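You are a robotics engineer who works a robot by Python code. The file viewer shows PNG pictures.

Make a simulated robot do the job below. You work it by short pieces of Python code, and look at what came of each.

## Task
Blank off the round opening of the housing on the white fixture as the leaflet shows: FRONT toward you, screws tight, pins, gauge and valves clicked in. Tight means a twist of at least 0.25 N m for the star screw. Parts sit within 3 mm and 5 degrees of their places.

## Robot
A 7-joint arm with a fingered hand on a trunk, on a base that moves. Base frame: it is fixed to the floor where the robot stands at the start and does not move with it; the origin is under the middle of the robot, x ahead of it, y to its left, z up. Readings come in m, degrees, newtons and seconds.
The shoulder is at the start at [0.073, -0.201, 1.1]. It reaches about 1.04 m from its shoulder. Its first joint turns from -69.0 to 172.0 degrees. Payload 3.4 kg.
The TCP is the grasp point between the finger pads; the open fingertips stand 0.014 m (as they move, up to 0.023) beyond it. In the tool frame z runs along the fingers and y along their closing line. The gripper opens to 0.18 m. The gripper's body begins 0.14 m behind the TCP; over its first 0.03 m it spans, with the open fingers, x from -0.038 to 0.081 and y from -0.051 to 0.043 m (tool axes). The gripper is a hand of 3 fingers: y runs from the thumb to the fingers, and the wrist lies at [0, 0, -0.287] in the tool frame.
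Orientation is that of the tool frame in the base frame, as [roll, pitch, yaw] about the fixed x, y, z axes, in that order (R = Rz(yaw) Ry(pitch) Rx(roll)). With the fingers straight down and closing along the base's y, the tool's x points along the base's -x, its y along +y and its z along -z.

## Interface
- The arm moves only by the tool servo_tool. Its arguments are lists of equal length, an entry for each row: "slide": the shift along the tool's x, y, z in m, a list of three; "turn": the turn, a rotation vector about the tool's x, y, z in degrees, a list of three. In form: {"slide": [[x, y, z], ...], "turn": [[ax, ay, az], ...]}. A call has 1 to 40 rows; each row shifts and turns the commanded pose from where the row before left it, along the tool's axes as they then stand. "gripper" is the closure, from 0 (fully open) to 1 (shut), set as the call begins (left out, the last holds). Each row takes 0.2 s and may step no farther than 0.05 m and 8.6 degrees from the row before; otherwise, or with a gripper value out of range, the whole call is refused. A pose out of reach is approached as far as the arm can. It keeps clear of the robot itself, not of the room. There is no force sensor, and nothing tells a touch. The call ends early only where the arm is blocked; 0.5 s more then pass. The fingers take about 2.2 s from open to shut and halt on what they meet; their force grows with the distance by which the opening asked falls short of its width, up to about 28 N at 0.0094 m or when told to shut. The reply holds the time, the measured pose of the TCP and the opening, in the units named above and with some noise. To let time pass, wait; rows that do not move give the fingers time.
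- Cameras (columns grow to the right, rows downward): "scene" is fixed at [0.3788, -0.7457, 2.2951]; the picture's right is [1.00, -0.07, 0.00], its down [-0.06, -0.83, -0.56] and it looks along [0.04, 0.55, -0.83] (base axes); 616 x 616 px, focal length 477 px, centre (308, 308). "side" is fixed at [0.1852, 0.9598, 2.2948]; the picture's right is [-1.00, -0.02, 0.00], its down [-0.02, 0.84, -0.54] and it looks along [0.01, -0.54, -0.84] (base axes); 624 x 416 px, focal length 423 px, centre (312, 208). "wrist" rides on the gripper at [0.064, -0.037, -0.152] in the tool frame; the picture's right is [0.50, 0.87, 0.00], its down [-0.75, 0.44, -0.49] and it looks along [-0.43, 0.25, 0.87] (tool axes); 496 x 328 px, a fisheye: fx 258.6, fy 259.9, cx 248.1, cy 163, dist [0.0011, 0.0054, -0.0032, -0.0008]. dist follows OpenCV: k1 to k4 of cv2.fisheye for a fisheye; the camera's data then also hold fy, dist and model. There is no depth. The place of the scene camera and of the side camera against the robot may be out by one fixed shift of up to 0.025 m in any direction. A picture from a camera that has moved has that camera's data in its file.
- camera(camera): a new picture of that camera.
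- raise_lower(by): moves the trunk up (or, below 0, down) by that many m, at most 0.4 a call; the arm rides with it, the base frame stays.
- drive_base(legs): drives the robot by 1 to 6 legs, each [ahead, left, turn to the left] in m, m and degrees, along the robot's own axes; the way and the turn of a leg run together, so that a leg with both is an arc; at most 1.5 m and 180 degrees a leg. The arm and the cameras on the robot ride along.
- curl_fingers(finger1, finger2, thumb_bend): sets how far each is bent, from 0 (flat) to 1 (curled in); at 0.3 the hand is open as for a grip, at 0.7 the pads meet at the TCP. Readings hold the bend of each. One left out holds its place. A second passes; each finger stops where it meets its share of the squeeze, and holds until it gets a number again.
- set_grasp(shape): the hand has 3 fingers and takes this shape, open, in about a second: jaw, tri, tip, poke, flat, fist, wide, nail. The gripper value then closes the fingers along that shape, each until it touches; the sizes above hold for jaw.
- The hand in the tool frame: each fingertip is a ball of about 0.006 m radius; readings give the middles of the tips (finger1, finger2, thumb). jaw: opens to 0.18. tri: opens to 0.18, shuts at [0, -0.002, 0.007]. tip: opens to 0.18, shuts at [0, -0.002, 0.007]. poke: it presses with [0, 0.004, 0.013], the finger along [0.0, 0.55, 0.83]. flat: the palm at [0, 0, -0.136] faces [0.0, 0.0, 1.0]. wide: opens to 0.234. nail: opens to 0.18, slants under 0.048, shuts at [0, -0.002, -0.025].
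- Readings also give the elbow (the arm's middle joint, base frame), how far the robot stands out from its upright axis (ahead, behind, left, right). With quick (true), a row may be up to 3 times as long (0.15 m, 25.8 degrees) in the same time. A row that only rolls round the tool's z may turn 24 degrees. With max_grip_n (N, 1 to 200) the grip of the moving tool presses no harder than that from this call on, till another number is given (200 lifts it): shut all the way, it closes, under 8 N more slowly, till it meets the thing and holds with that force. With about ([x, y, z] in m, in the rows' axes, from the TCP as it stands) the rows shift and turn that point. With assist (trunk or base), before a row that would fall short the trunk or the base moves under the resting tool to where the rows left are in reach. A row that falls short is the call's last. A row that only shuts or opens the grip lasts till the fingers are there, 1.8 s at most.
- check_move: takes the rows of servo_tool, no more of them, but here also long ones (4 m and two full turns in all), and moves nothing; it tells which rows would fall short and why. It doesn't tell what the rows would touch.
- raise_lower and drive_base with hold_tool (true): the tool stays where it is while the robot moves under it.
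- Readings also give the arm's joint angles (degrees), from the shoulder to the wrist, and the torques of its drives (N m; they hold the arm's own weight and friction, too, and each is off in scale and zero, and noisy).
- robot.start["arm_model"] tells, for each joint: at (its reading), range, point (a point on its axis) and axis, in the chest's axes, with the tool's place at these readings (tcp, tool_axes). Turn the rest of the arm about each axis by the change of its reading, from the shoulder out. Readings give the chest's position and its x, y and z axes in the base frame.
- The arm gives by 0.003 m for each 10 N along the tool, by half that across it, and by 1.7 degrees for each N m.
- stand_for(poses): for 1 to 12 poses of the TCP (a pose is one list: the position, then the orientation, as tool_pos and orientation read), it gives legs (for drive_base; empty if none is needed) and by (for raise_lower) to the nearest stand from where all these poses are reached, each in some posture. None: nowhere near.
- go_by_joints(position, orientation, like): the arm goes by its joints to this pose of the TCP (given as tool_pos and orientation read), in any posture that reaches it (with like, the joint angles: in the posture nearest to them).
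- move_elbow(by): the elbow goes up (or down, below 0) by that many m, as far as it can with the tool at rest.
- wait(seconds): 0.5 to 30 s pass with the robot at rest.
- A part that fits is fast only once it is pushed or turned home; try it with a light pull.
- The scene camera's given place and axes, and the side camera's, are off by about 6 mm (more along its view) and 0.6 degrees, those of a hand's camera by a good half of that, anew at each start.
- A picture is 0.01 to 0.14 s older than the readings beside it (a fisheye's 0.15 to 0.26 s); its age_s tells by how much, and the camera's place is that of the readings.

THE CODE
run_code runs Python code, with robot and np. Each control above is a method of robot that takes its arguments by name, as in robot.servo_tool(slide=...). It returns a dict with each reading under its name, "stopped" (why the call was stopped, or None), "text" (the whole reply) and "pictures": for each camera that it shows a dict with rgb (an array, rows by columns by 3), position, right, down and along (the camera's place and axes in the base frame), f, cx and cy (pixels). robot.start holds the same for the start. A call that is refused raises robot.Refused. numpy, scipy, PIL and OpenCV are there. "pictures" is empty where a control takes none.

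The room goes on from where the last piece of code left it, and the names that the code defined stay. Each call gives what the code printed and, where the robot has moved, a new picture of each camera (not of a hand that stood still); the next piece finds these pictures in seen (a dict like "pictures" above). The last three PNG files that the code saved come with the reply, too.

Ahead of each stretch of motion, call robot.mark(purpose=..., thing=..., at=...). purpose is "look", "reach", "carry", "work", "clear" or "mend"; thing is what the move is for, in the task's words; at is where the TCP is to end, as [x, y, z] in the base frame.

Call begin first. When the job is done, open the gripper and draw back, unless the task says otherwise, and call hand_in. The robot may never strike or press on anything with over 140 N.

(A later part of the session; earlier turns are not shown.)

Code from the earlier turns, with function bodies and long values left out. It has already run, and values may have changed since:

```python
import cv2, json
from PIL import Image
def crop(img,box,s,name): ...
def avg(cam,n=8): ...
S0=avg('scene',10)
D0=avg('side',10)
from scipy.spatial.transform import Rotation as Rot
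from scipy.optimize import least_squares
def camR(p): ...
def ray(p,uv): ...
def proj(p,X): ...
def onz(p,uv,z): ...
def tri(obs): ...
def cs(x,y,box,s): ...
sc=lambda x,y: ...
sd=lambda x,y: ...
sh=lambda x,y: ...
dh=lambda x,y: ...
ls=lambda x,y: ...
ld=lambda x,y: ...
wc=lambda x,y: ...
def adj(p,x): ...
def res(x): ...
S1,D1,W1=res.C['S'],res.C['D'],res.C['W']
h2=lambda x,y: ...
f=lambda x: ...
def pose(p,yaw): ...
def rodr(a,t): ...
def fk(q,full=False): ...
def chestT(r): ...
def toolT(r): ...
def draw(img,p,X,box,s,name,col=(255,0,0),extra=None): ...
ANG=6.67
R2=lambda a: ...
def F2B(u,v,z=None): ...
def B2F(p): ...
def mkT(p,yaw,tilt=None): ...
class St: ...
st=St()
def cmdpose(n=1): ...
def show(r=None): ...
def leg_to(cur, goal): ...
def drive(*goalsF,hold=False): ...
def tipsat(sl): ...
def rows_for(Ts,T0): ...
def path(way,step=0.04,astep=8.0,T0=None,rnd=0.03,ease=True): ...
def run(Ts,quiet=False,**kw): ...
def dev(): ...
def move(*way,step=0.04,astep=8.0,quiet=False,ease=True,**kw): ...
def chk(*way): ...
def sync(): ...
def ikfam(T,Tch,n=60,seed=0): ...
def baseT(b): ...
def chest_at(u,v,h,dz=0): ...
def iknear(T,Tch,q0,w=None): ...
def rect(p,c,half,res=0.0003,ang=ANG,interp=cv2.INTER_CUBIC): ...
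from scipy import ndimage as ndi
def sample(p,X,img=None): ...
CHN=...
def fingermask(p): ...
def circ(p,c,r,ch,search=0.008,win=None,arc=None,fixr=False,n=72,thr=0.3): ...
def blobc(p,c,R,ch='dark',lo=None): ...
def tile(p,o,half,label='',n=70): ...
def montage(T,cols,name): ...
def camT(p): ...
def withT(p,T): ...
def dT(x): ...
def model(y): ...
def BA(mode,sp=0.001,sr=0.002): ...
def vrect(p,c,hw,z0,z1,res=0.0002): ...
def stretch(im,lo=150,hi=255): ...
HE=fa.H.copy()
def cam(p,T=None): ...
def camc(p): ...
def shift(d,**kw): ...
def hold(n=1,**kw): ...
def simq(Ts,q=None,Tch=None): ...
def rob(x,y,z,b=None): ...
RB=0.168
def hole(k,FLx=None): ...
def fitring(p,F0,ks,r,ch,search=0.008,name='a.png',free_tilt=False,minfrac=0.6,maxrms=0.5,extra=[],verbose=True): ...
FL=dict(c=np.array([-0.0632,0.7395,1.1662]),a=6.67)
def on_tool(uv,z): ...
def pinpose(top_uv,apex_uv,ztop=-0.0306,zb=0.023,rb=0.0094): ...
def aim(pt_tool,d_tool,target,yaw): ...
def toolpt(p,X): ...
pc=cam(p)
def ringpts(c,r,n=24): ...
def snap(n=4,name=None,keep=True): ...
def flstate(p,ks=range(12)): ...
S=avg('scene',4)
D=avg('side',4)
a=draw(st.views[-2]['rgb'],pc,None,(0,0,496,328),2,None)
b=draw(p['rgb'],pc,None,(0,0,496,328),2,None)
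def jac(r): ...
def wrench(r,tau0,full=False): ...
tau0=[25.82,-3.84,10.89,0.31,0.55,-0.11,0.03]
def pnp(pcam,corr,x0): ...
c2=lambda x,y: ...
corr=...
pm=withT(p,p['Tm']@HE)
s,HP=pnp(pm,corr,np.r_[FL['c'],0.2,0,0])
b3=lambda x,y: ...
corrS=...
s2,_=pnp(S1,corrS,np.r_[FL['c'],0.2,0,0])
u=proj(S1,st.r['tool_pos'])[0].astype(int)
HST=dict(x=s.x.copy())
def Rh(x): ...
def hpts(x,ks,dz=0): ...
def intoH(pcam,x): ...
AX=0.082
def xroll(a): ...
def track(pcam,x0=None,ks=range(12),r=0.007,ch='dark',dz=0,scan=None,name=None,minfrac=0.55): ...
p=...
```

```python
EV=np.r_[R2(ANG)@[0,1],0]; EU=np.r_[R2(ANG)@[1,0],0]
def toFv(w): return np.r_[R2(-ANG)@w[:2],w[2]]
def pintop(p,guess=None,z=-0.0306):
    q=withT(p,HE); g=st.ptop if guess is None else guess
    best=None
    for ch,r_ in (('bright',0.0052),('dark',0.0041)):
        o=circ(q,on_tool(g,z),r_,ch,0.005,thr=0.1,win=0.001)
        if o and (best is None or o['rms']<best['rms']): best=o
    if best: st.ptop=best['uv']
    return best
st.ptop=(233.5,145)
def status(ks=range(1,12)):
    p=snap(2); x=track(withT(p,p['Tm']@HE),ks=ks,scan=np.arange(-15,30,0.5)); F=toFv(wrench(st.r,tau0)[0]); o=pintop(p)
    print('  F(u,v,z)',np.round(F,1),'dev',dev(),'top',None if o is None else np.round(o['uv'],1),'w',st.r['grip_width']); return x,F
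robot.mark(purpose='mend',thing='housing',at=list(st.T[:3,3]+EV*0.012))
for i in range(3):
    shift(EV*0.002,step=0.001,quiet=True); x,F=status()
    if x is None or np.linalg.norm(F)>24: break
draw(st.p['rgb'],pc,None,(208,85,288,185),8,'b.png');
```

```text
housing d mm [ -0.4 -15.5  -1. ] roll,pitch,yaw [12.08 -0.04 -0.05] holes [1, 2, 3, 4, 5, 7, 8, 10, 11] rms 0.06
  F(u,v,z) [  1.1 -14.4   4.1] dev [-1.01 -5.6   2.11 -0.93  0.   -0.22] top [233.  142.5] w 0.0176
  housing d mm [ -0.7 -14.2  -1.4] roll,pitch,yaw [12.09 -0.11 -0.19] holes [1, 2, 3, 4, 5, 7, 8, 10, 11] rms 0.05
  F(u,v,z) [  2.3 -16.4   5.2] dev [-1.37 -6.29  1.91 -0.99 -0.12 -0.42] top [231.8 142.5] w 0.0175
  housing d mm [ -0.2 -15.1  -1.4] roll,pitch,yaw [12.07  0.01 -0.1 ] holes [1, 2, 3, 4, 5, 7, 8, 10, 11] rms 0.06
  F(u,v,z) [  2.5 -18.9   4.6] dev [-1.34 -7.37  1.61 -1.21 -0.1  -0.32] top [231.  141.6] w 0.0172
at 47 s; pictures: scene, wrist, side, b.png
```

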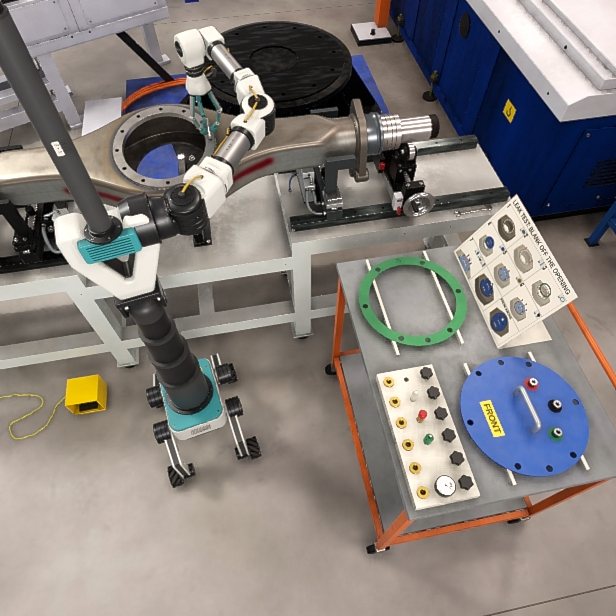

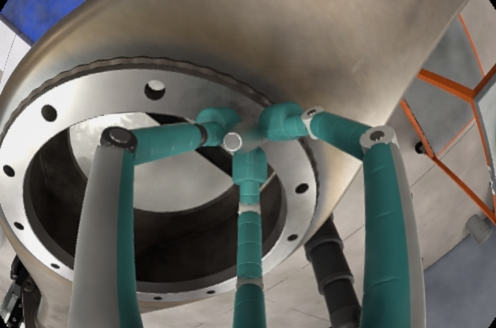

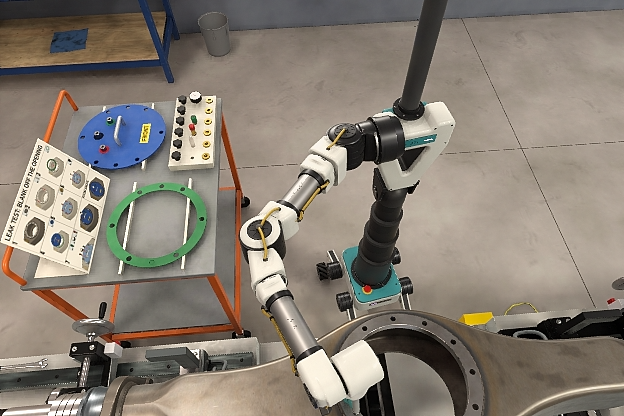

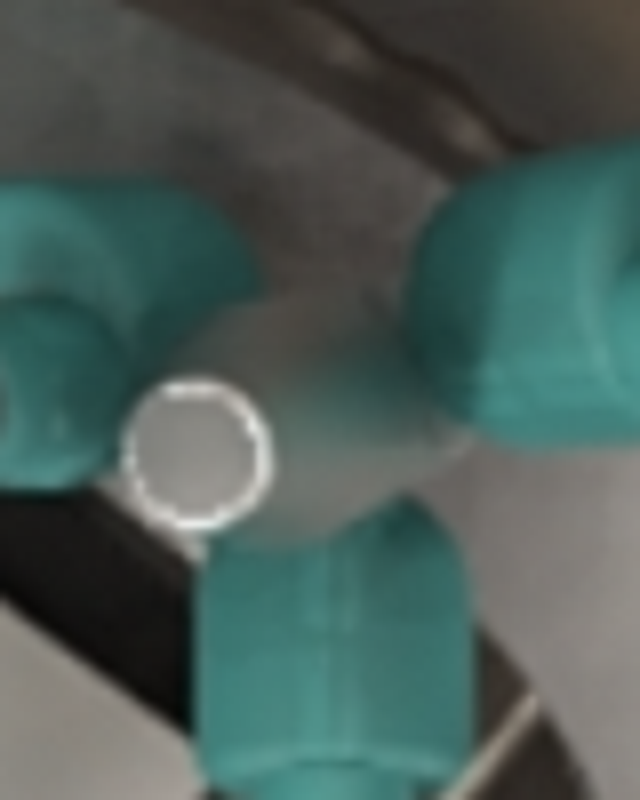

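```python
robot.mark(purpose='mend',thing='housing',at=list(st.T[:3,3]-EV*0.014))
shift(-EV*0.006,step=0.002,quiet=True); x,F=status()
for i in range(4):
    shift(-EV*0.002,step=0.001,quiet=True); x,F=status()
    if x is None or np.degrees(x[3])>12.8 or np.linalg.norm(F)<3: break
draw(st.p['rgb'],pc,None,(208,85,288,185),8,'b.png');
```

```text
housing d mm [  1.5 -16.7  -2.4] roll,pitch,yaw [12.14  0.09 -0.12] holes [1, 2, 3, 4, 5, 7, 8, 10, 11] rms 0.06
  F(u,v,z) [  1.4 -12.7   2. ] dev [ 0.26 -4.21  0.41 -0.93  0.   -0.32] top [234.1 142.5] w 0.0178
  housing d mm [ -0.  -16.5  -1.9] roll,pitch,yaw [12.26 -0.08 -0.14] holes [1, 2, 3, 4, 5, 7, 8, 10, 11] rms 0.06
  F(u,v,z) [ 1.3 -9.3  4.8] dev [-1.27 -3.33  1.31 -0.58 -0.08 -0.32] top [235.2 143.6] w 0.0176
  housing d mm [  1.5 -16.2  -2.3] roll,pitch,yaw [12.32  0.03 -0.21] holes [1, 2, 3, 4, 5, 7, 8, 10, 11] rms 0.09
  F(u,v,z) [ 0.6 -7.9  4.7] dev [ 0.6  -2.64  0.81 -0.43  0.08 -0.32] top [238.1 146.3] w 0.0186
  housing d mm [ -0.4 -17.5  -1.4] roll,pitch,yaw [12.51  0.03 -0.2 ] holes [1, 2, 3, 4, 5, 7, 8, 10, 11] rms 0.06
  F(u,v,z) [ 0.7 -6.8  4.6] dev [-1.44 -2.95  1.61 -0.43  0.08 -0.32] top [241.  148.8] w 0.0188
  housing d mm [  0.9 -17.9  -3. ] roll,pitch,yaw [12.56 -0.01 -0.08] holes [1, 2, 4, 5, 7, 8, 10, 11] rms 0.07
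  F(u,v,z) [ 1.  -6.   4.6] dev [-0.77 -2.27  0.01 -0.3   0.02 -0.22] top [242.3 151.1] w 0.0188
at 51 s; pictures: scene, wrist, side, b.png
```

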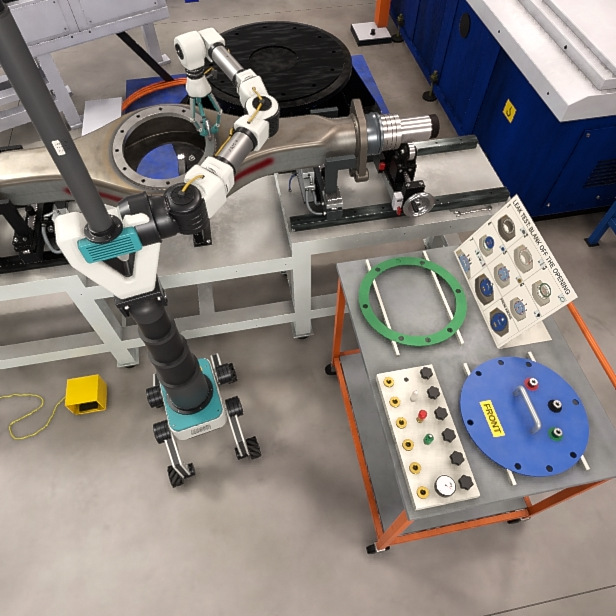

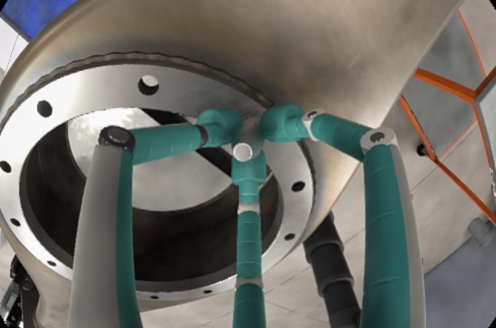

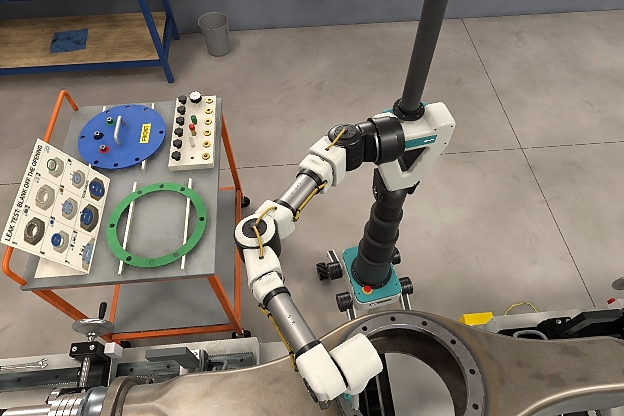

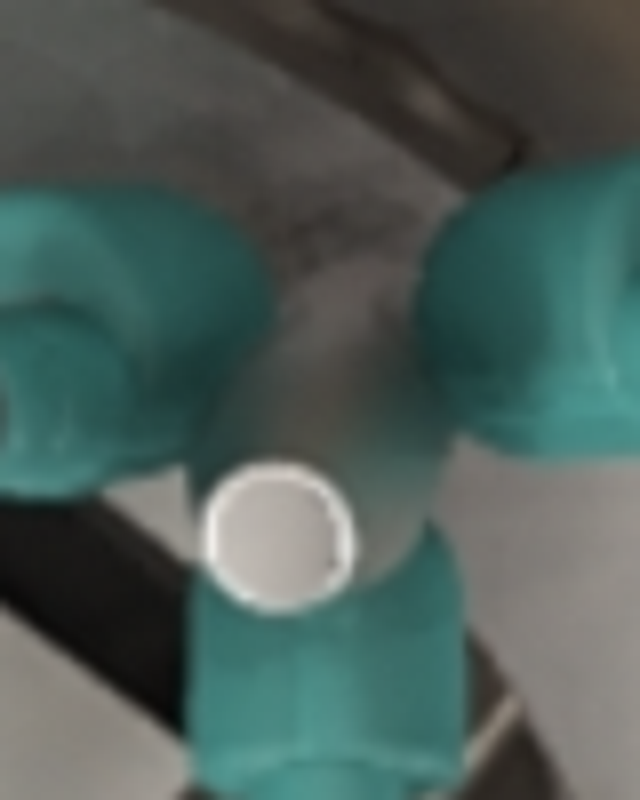

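```python
for i in range(3):
    st.r=robot.wait(seconds=1.5); print(st.r['time_s']); x,F=status()
S=avg('scene',6); D=avg('side',6)
a=draw(S0['rgb'],S1,None,(290,90,450,215),6,None); b=draw(S['rgb'],S1,None,(290,90,450,215),6,None); Image.fromarray(np.vstack([a,b])).save('a.png')
a=draw(D0['rgb'],D1,None,(30,335,230,416),6,None); b=draw(D['rgb'],D1,None,(30,335,230,416),6,None); Image.fromarray(np.vstack([a,b])).save('b.png')
a=draw(S0['rgb'],S1,None,(0,130,120,250),5,None); b=draw(S['rgb'],S1,None,(0,130,120,250),5,None); Image.fromarray(np.hstack([a,b])).save('c.png')
```

```text
52.7
  housing d mm [  0.9 -17.1  -2.4] roll,pitch,yaw [12.48  0.01 -0.04] holes [1, 2, 4, 5, 7, 8, 10, 11] rms 0.07
  F(u,v,z) [ 1.  -5.5  3.4] dev [-0.87 -2.47 -0.19 -0.3   0.02 -0.22] top [243.7 153.2] w 0.0189
54.2
  housing d mm [  0.9 -17.1  -2.4] roll,pitch,yaw [12.48  0.01 -0.04] holes [1, 2, 4, 5, 7, 8, 10, 11] rms 0.06
  F(u,v,z) [ 0.9 -5.7  3.8] dev [-0.87 -2.47 -0.19 -0.3   0.02 -0.22] top [243.7 153.3] w 0.0189
55.7
  housing d mm [  0.9 -17.1  -2.4] roll,pitch,yaw [12.48  0.01 -0.04] holes [1, 2, 4, 5, 7, 8, 10, 11] rms 0.06
  F(u,v,z) [ 1.  -5.7  3.1] dev [-0.87 -2.47 -0.19 -0.3   0.02 -0.22] top [243.8 153.7] w 0.0189
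at 56 s; pictures: scene, wrist, side, a.png, b.png, c.png
```

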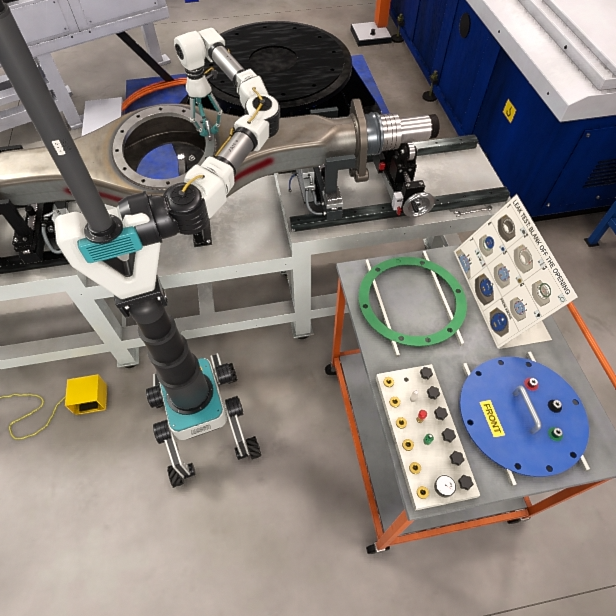

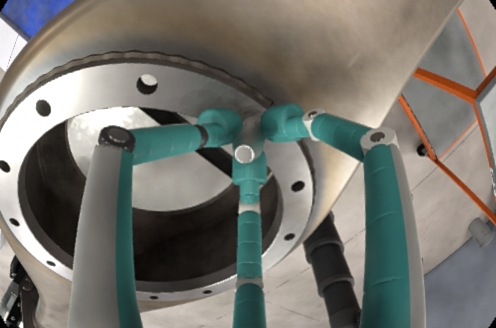

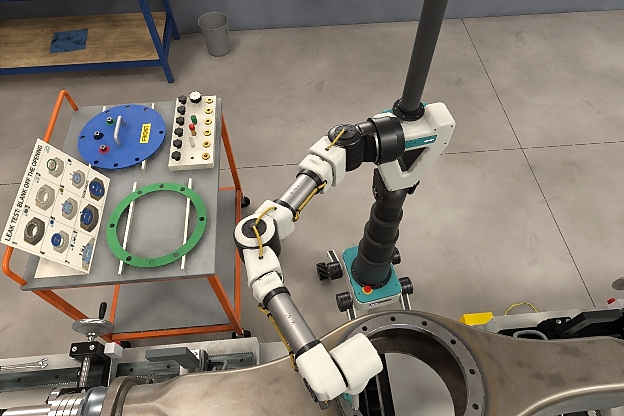

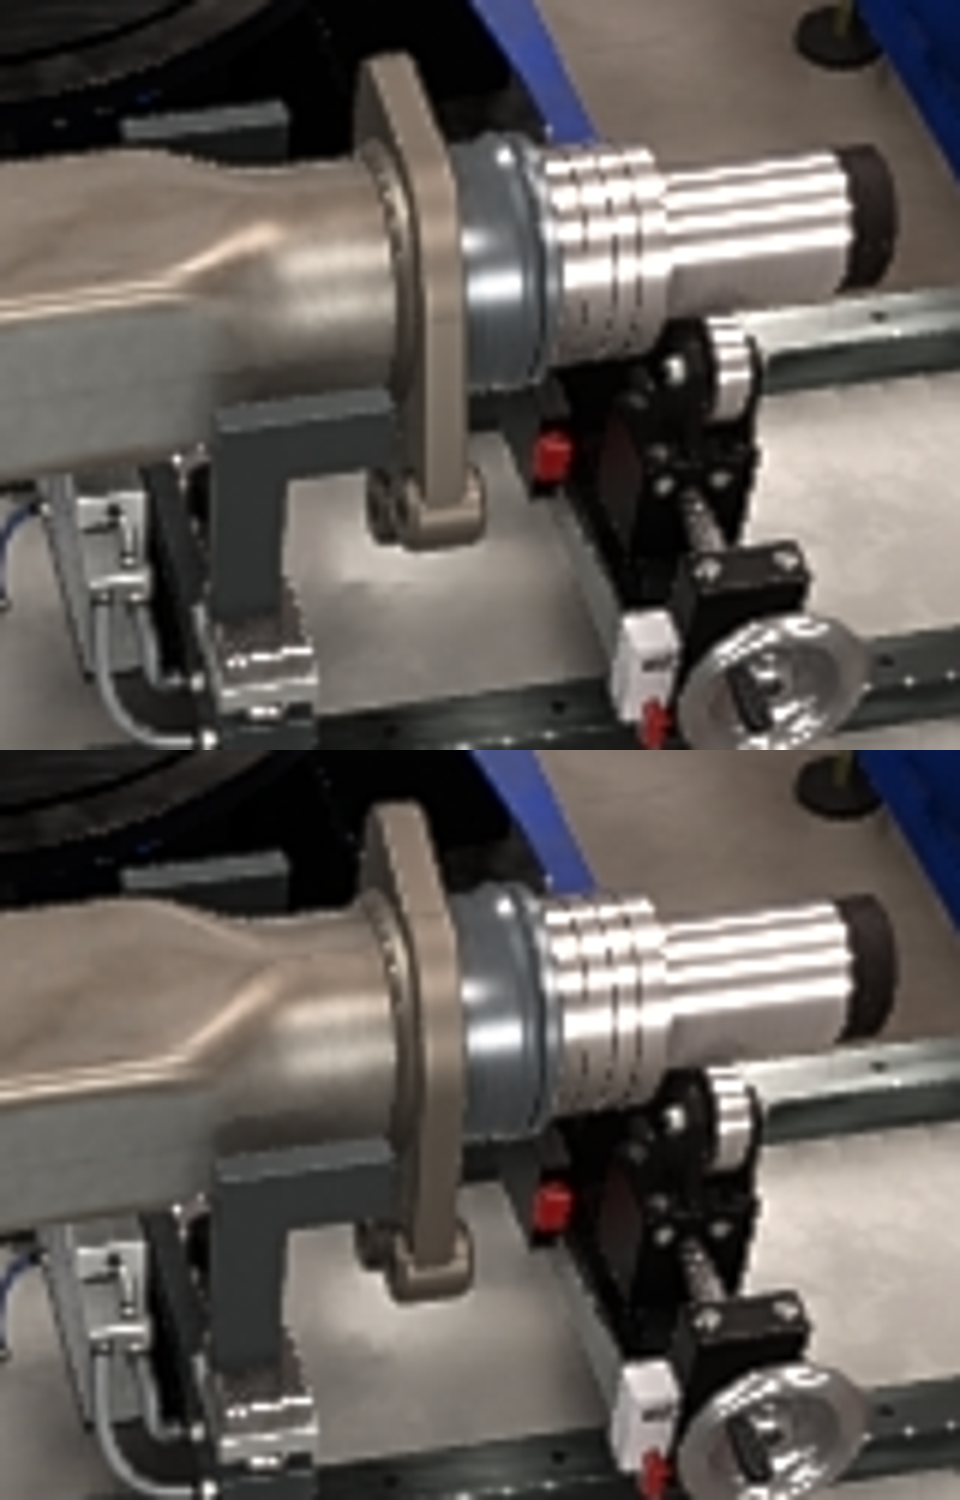

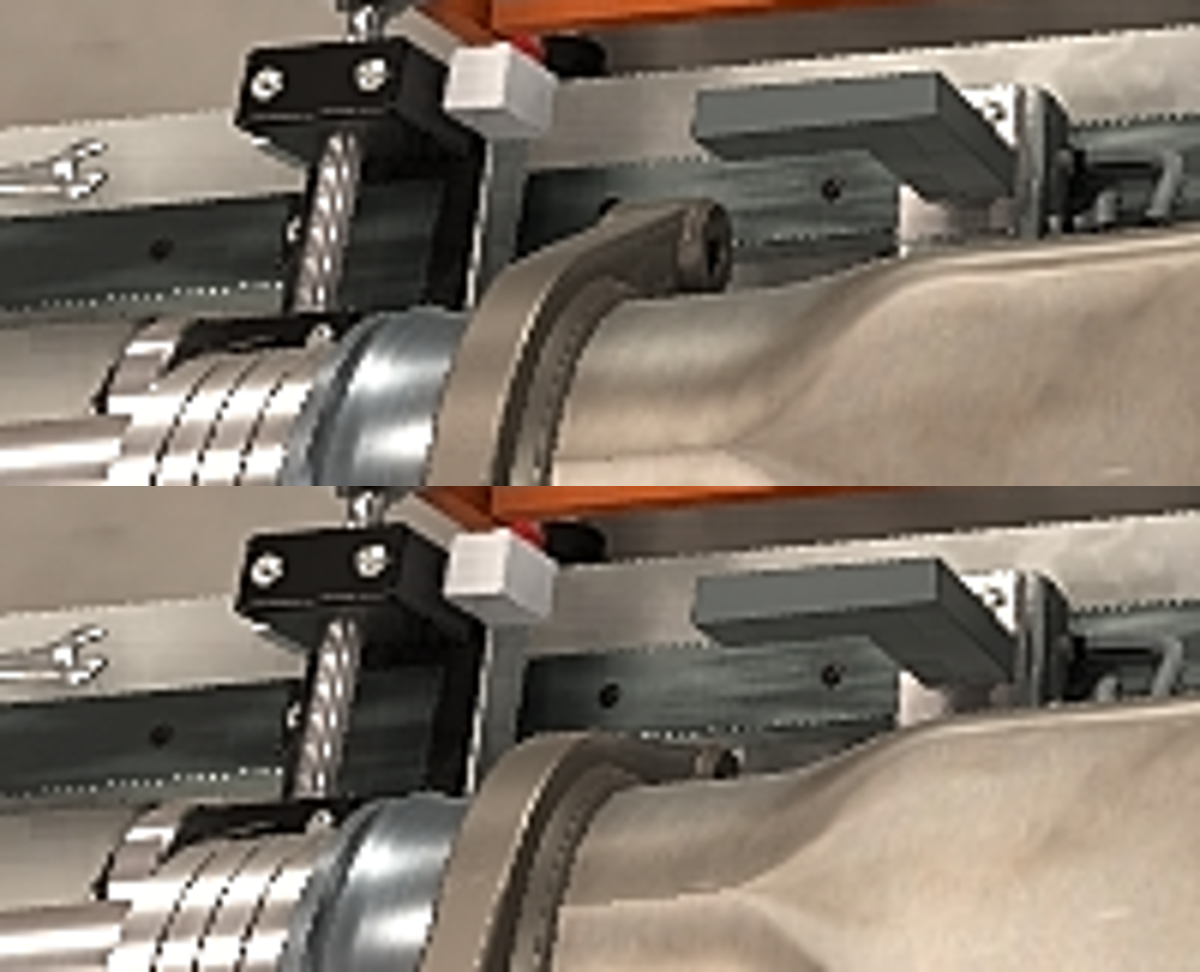

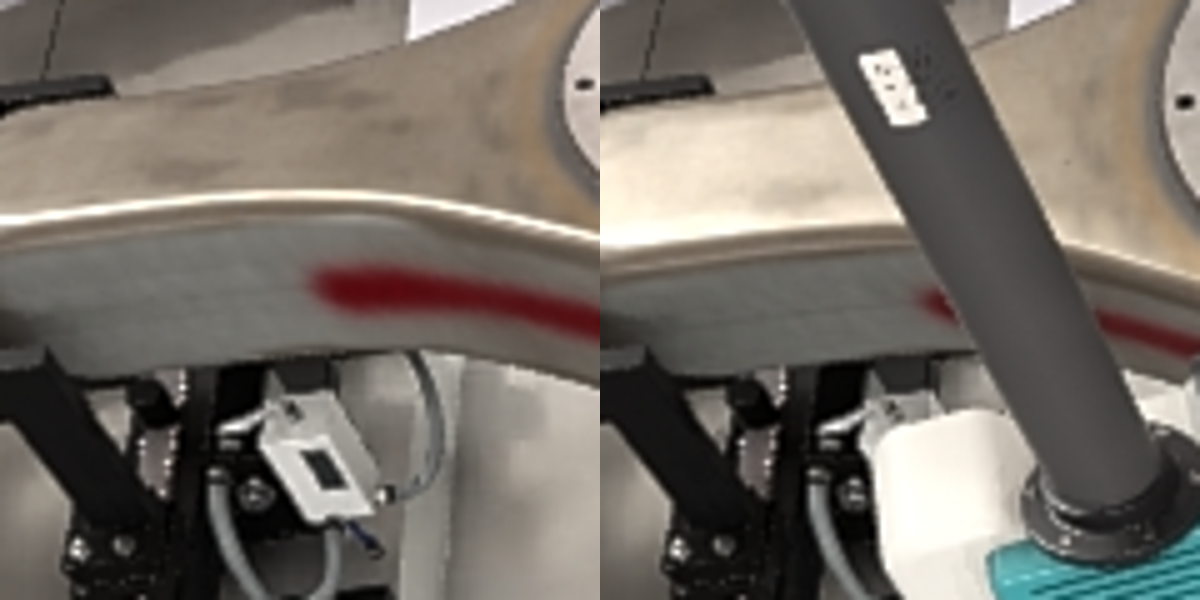

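```python
for nm in ('pin1 pre2','flange0','pin1 mouth'):
    v=[v for v in st.views if v['name']==nm][0]; q=withT(v,HE)
    for ch,r_ in (('bright',0.0052),('dark',0.0041)):
        o=circ(q,on_tool((250,161),-0.0306),r_,ch,0.004,thr=0.1,win=0.001); print(nm,ch,None if o is None else (o['c'],round(o['r']*2000,2),round(o['rms'],2)))
p=snap(6); q=withT(p,HE)
for ch,r_ in (('bright',0.0052),('dark',0.0041)):
    o=circ(q,on_tool(st.ptop,-0.0306),r_,ch,0.003,thr=0.1,win=0.001); print('now',ch,None if o is None else (o['c'],round(o['r']*2000,2),round(o['rms'],2)))
x=track(withT(p,p['Tm']@HE),ks=range(1,12)); Tm=p['Tm']
h0=Tm[:3,:3].T@(hpts(x,[0])[0]-Tm[:3,3]); n_t=Tm[:3,:3].T@(-Rh(x)[:,2]); print('hole in tool',h0,'axis',n_t, 'tips',st.r['fingertips'])
im=draw(p['rgb'],q,None,(218,85,288,185),10,None); Image.fromarray(np.hstack([draw(p['rgb'],q,ringpts(h0,.007),(218,85,288,185),10,None),stretch(im,40,130)])).save('b.png')
u=proj(S1,st.r['tool_pos'])[0].astype(int); draw(S['rgb'],S1,None,(u[0]-20,u[1]-20,u[0]+20,u[1]+20),18,'a.png');
```

```text
pin1 pre2 bright (array([ 0.0005, -0.0002, -0.0306]), np.float64(11.59), 0.16)
pin1 pre2 dark (array([ 0.0005, -0.0002, -0.0306]), np.float64(9.01), 0.14)
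flange0 bright (array([ 0.002 ,  0.0013, -0.0306]), np.float64(10.74), 0.09)
flange0 dark (array([ 0.0019,  0.0014, -0.0306]), np.float64(8.25), 0.11)
pin1 mouth bright (array([ 0.0023,  0.0008, -0.0306]), np.float64(10.19), 0.12)
pin1 mouth dark (array([ 0.0019,  0.0011, -0.0306]), np.float64(8.12), 0.13)
now bright (array([ 0.0039, -0.005 , -0.0306]), np.float64(10.19), 0.21)
now dark (array([ 0.0036, -0.0049, -0.0306]), np.float64(7.98), 0.2)
  housing d mm [  0.9 -17.1  -2.4] roll,pitch,yaw [12.48  0.01 -0.04] holes [1, 2, 4, 5, 7, 8, 10, 11] rms 0.06
hole in tool [-0.0006  0.0065  0.0364] axis [ 0.0387 -0.2495  0.9676] tips [[0.0124, 0.0077, 0.004], [-0.0083, 0.0054, 0.0065], [0.0006, -0.0111, 0.0049]]
at 56 s; pictures: b.png, a.png
```

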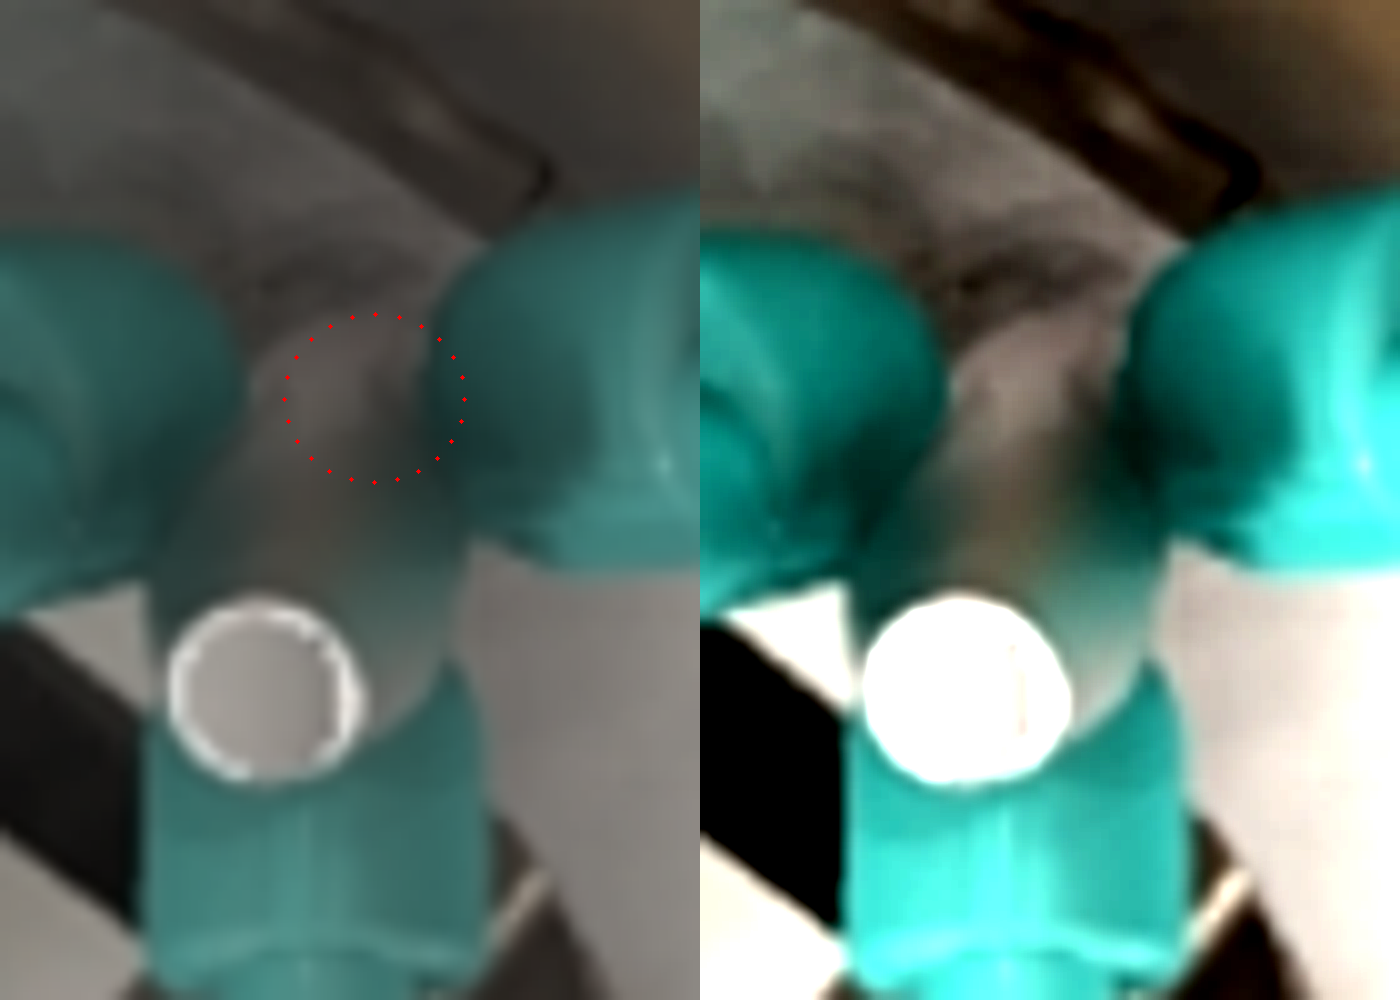

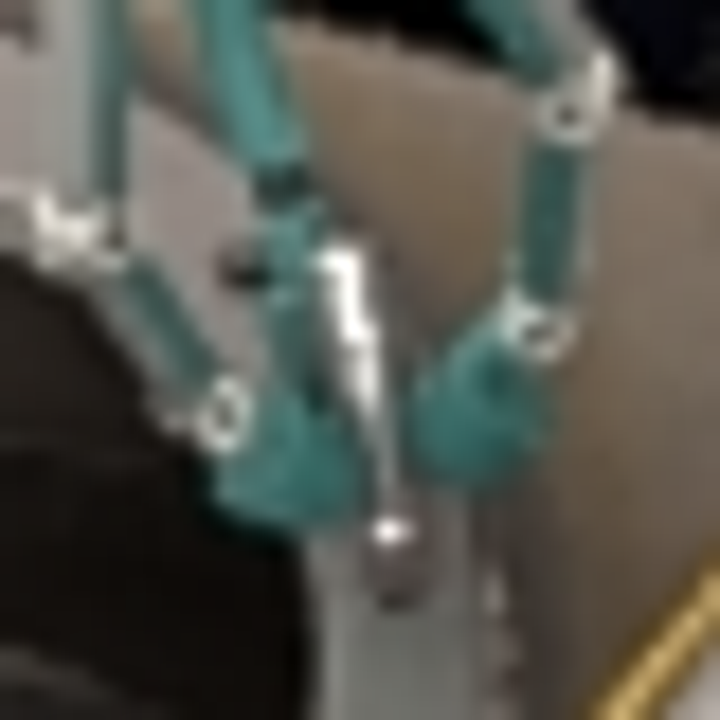

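```python
AX=0.079
def TH(x):
    T=np.eye(4);T[:3,:3]=Rh(x);T[:3,3]=x[:3];return T
def inH(x,p,yaw,pt=(0,0,0)):
    "tool square to the flange; tool point pt at p (flange frame); yaw in the flange frame"
    T=mkT([0,0,0],yaw); T[:3,3]=np.array(p,float)-T[:3,:3]@np.array(pt,float); return TH(x)@T
def hH(k,z=0): return np.r_[R2(30*k)@[RB,0],z]
XH=xroll(12.48); print(XH[:3]-FL['c'])
Tg=inH(XH,hH(0),20-ANG,(0.0013,0.0005,0.0365))
print(np.round(simq(path([Tg],0.003,3)),1)[-1])
robot.mark(purpose='mend',thing='first pin',at=list(Tg[:3,3]))
move(Tg,step=0.003,astep=3)
def status(ks=range(1,12),top=True):
    p=snap(3); x=track(cam(p),ks=ks,scan=np.arange(-15,30,0.5)); F=toFv(wrench(st.r,tau0)[0]); o=pintop(p) if top else None
    T=p['T']; h0=T[:3,:3].T@(hpts(x,[st.k])[0]-T[:3,3]); n_t=T[:3,:3].T@(-Rh(x)[:,2])
    print('  F(u,v,z)',np.round(F,1),'dev',dev(),'top',None if o is None else (np.round(o['c']*1000,1),round(o['r']*2000,2)),'w',st.r['grip_width'],'\n  hole in tool',np.round(h0*1000,1),'axis',n_t); return x,F
st.k=0; st.ptop=(248,160); status()
im=draw(st.p['rgb'],q,None,(218,85,288,185),8,None); Image.fromarray(np.hstack([im,stretch(im,40,150)])).save('b.png')
```

```text
[ 0.002  -0.017  -0.0019]
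[ 98.3  65.  -85.9  90.7 -93.9  91.4  21.8   0.    0.4  -0.4   1.4]
t 57.9 pos [0.106, 0.7344, 1.2008] ori [-167.8, -2.7, 19.4] w 0.0 q [98.1, 64.9, -85.4, 90.7, -94.0, 91.6, 22.1] base [-0.0865, 0.0787, 106.3] stop None
  meas-cmd mm [-1.05  0.3   0.71 -0.01  0.16 -0.29]
  housing d mm [  1.4 -18.7  -2.4] roll,pitch,yaw [12.45 -0.08  0.24] holes [1, 2, 3, 4, 5, 7, 8, 10, 11] rms 0.06
  F(u,v,z) [ 0.8 -0.6  3.2] dev [-1.05  0.3   0.71 -0.01  0.16 -0.29] top (array([ 15.8,   7.8, -30.6]), np.float64(43.6)) w 0.0 
  hole in tool [ 0.3  1.3 36.5] axis [0.0008 0.0008 1.    ]
at 58 s; pictures: scene, wrist, side, b.png
```

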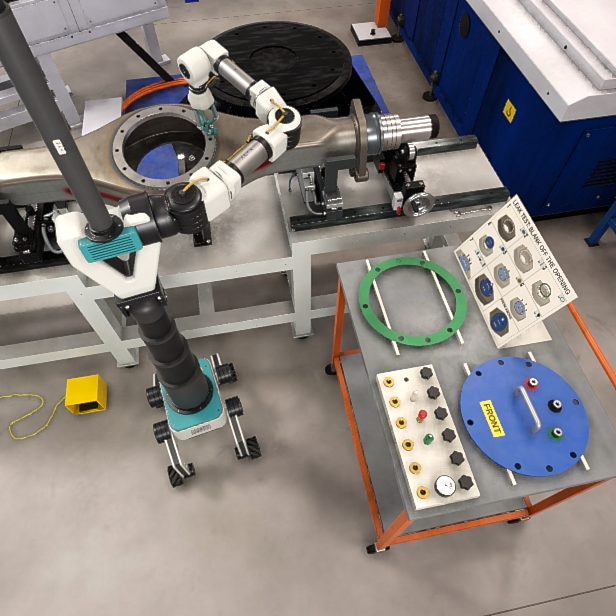

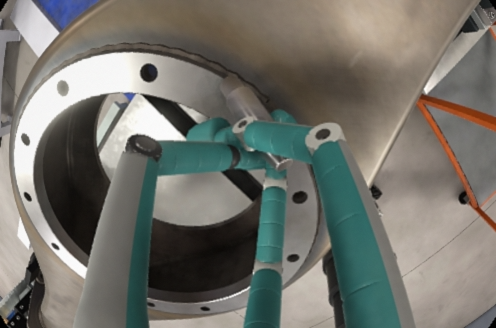

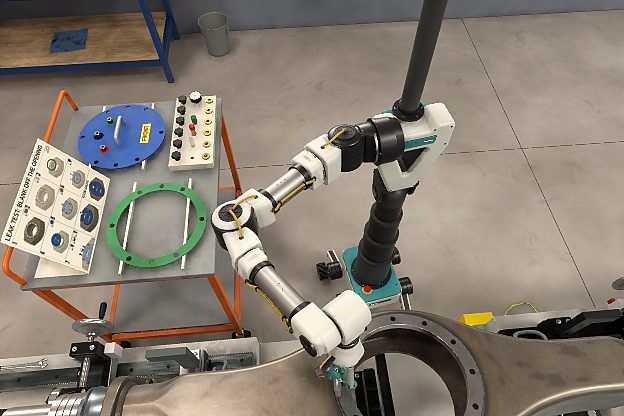

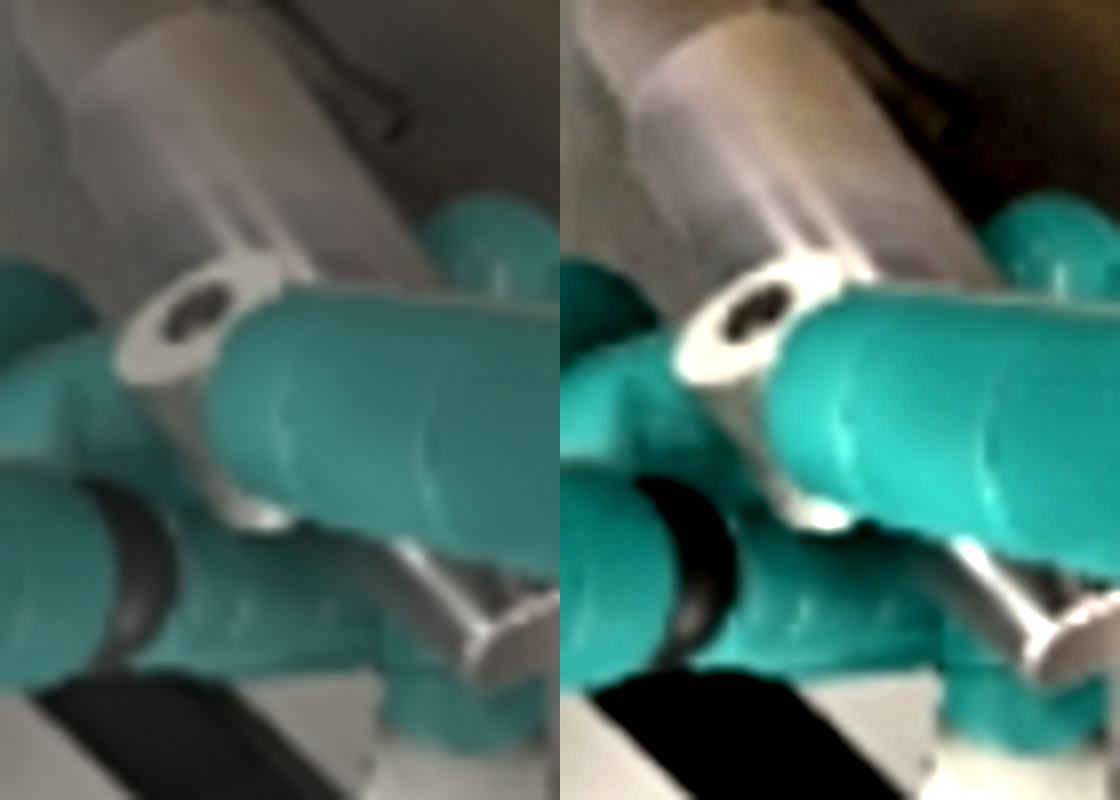

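```python
print(st.r['text']); p=snap(6); S=avg('scene',6); D=avg('side',6)
q=withT(p,HE); draw(p['rgb'],q,np.array(st.r['fingertips']),(160,50,340,230),6,'a.png')
u=proj(S1,st.r['tool_pos'])[0].astype(int); a=draw(S['rgb'],S1,None,(u[0]-22,u[1]-25,u[0]+22,u[1]+20),15,None)
u=proj(D1,st.r['tool_pos'])[0].astype(int); b=draw(D['rgb'],D1,None,(u[0]-25,u[1]-22,u[0]+25,u[1]+23),15,None); Image.fromarray(np.hstack([a,b])).save('b.png')
```

```text
time_s: 57.9
tool_pos: [0.106, 0.7344, 1.2008]
orientation: [-167.8, -2.7, 19.4]
grip_width: 0.0
shape: jaw
bend: [0.82, 0.79, 0.81]
fingertips: [[-0.0207, -0.0304, -0.0136], [0.029, 0.0056, -0.0061], [0.0, 0.0203, -0.006]]
joint angles: [98.1, 64.9, -85.4, 90.7, -94.0, 91.6, 22.1]
joint torques: [21.62, -4.9, 11.59, -0.2, 0.53, -0.19, 0.03]
elbow: [0.3701, 0.4323, 1.417]
joints allow a turn about the tool's z of: [150.0, -190.0]
trunk travel left (down, up): [-0.495, 0.047]
robot x, y, heading: [-0.0865, 0.0787, 106.3]
stands out: [0.615, 0.281, 0.261, 0.614]
chest position: [-0.0793, 0.0847, 1.3889]
chest axes: [[-0.2819, 0.9594, -0.0041], [-0.9594, -0.2819, 0.0055], [0.0041, 0.0055, 1.0]]
at 58 s; pictures: a.png, b.png
```

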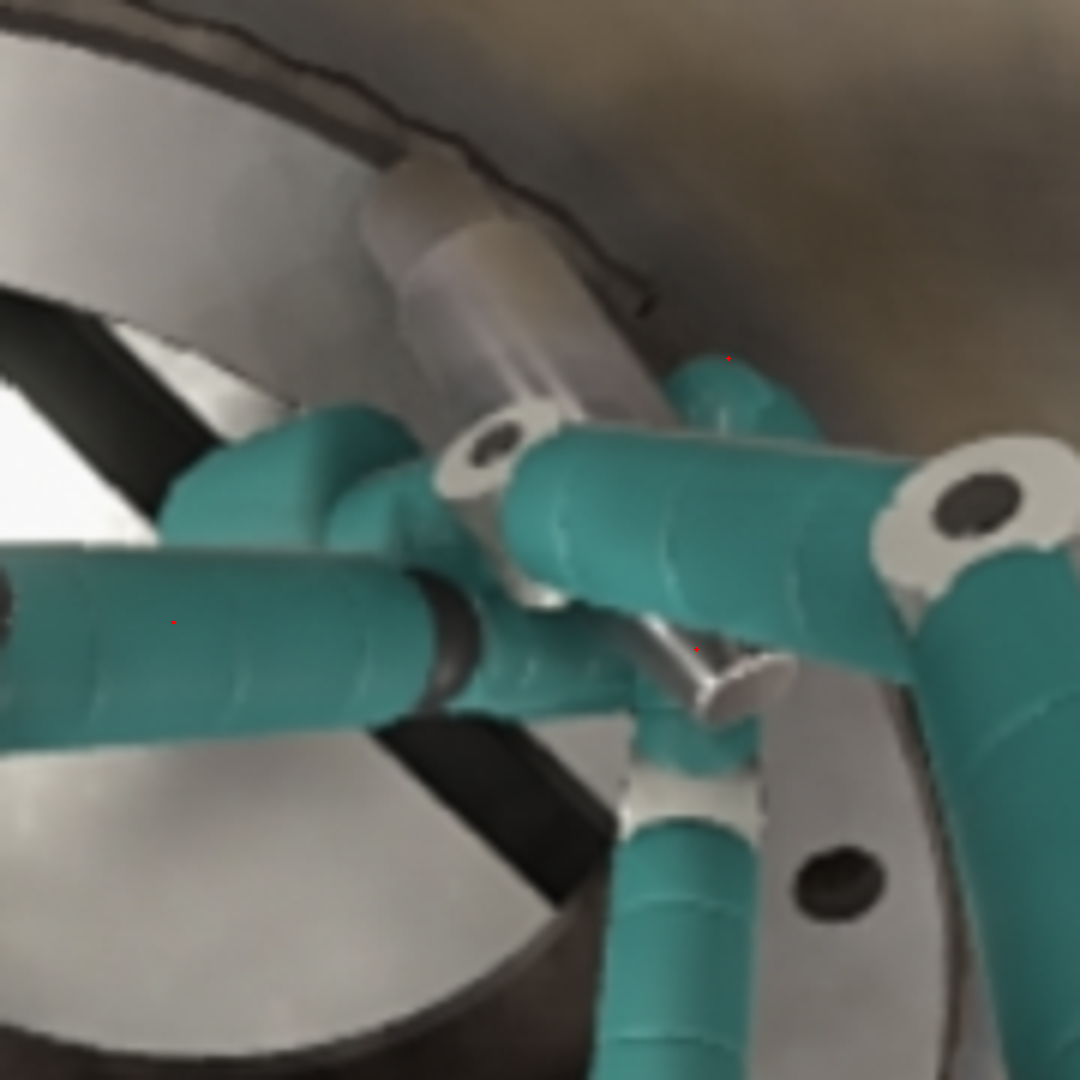

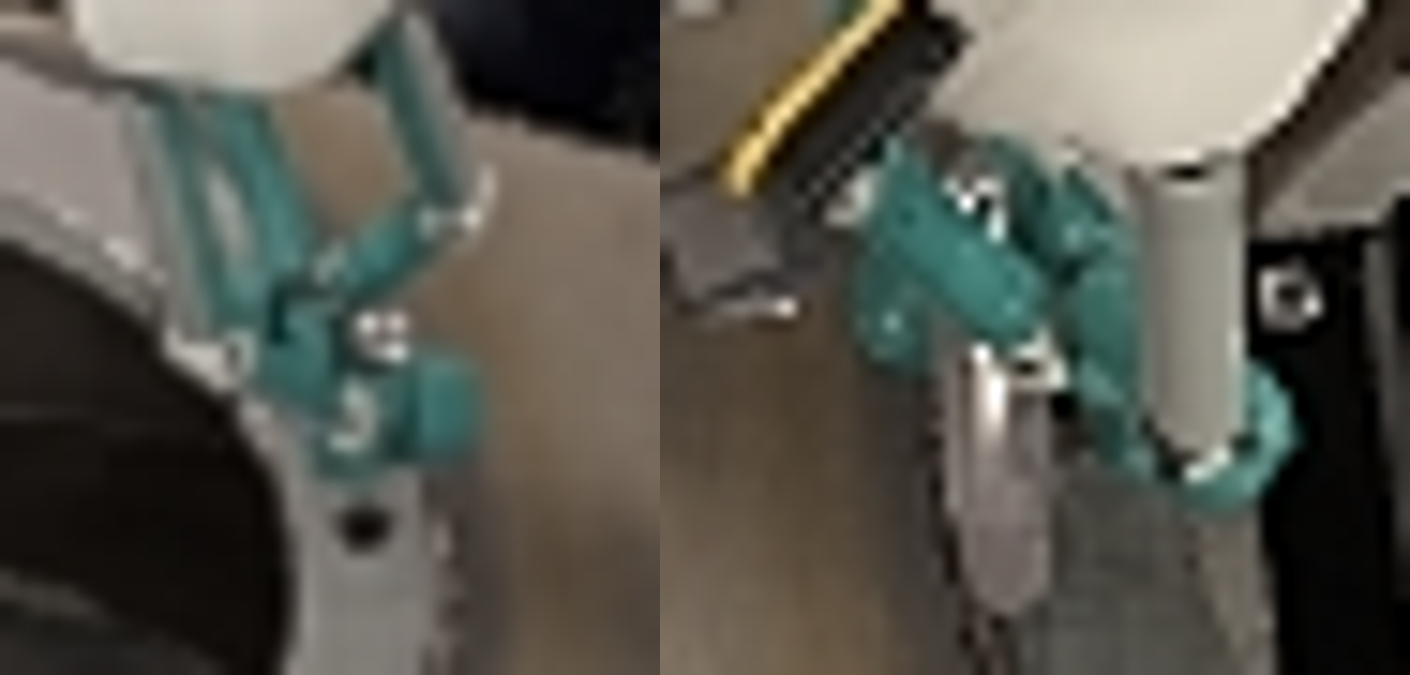

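```python
im=draw(p['rgb'],q,None,(212,66,302,176),12,None)
for x_ in range(0,im.shape[1],120): cv2.line(im,(x_,0),(x_,8),(255,0,0),1); cv2.putText(im,str(x_),(x_+2,20),0,.4,(255,0,0),1)
for y_ in range(0,im.shape[0],120): cv2.line(im,(0,y_),(8,y_),(255,0,0),1); cv2.putText(im,str(y_),(10,y_+4),0,.4,(255,0,0),1)
Image.fromarray(stretch(im,30,180)).save('a.png')
PT=p; ST=S; DT=D
# register the fixed cameras on the flange holes
xw=track(cam(p),ks=range(1,12))
def regcam(pf,p1,x,ks=range(12),r=0.007,ch='dark',dz=0,name=None):
    c=withT(pf,camT(p1))
    for it in range(2):
        qh=intoH(c,x); ob=[];tl=[]
        for k in ks:
            X=np.r_[R2(30*k)@[RB,0],dz]; uv=proj(qh,X)[0]
            if not(3<uv[0]<c['rgb'].shape[1]-3 and 3<uv[1]<c['rgb'].shape[0]-3): continue
            px=np.linalg.norm(X-qh['position'])/qh['f']
            im_,xy=rect(qh,X,0.015,0.0005,ang=0); v=CHN[ch](im_.astype(float)); rr=np.linalg.norm(xy-X[:2],axis=-1)
            sm=ndi.gaussian_filter(v,6); sm[rr>0.008]=-1e9; i=np.unravel_index(sm.argmax(),sm.shape); c0=xy[i]
            rr=np.linalg.norm(xy-c0,axis=-1); ring=v[(rr>r+0.003)&(rr<r+0.006)]; bg=np.median(ring); pk=v[rr<0.004].mean()
            if pk-bg<20 or ring.std()>0.3*(pk-bg): continue
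            w=np.clip((v-bg)/(pk-bg)-0.25,0,0.5)*(rr<r+0.004); cc=(xy*w[...,None]).sum((0,1))/w.sum(); ob.append((k,proj(qh,np.r_[cc,dz])[0]))
        if len(ob)<3: print('regcam: too few'); return c
        kk=[k for k,_ in ob]; U_=np.array([u for _,u in ob]); T0_=camT(c)
        s_=least_squares(lambda e:np.r_[(proj(withT(c,T0_@dT(e)),hpts(x,kk,dz))-U_).ravel()/0.15,e[:3]/0.01,e[3:]/0.003],np.zeros(6),loss='soft_l1',x_scale='jac'); c=withT(c,T0_@dT(s_.x))
    print('regcam',kk,'rms px',round(float(np.sqrt(np.mean(s_.fun[:-6]**2)))*.15,2)); return c
Sr=regcam(S,S1,xw); Dr=regcam(D,D1,xw)
ud=proj(D1,st.r['tool_pos'])[0].astype(int); us=proj(S1,st.r['tool_pos'])[0].astype(int)
a6=lambda x,y:cs(x,y,(160,50),6)
print('top',tri([(cam(p),a6(752,688)),(Sr,cs(384,335,(us[0]-22,us[1]-25),15)),(Dr,cs(985-660,195,(ud[0]-25,ud[1]-22),15))]))
X,e=tri([(cam(p),a6(415,195)),(Dr,cs(1008-660,595,(ud[0]-25,ud[1]-22),15))]); print('tip',X,e,toolpt(p,X))
draw(D['rgb'],Dr,None,(ud[0]-14,ud[1]-14,ud[0]+12,ud[1]+26),24,'b.png');
```

```text
housing d mm [  1.4 -18.7  -2.4] roll,pitch,yaw [12.45 -0.08  0.24] holes [1, 2, 3, 4, 5, 7, 8, 10, 11] rms 0.07
regcam [0, 2, 3, 4, 5, 6, 7, 8, 9, 11] rms px 0.04
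regcam [5, 6, 7, 8, 9] rms px 0.04
top (array([0.1236, 0.7183, 1.2338]), [array([-3.1, -2. ]), array([-0.1,  0. ]), array([-0.5, -0.8])])
tip [0.1168 0.7716 1.1833] [array([-0.2,  0.7]), array([-0.2,  0.1])] [ 0.0209 -0.0275  0.0242]
at 58 s; pictures: a.png, b.png
```

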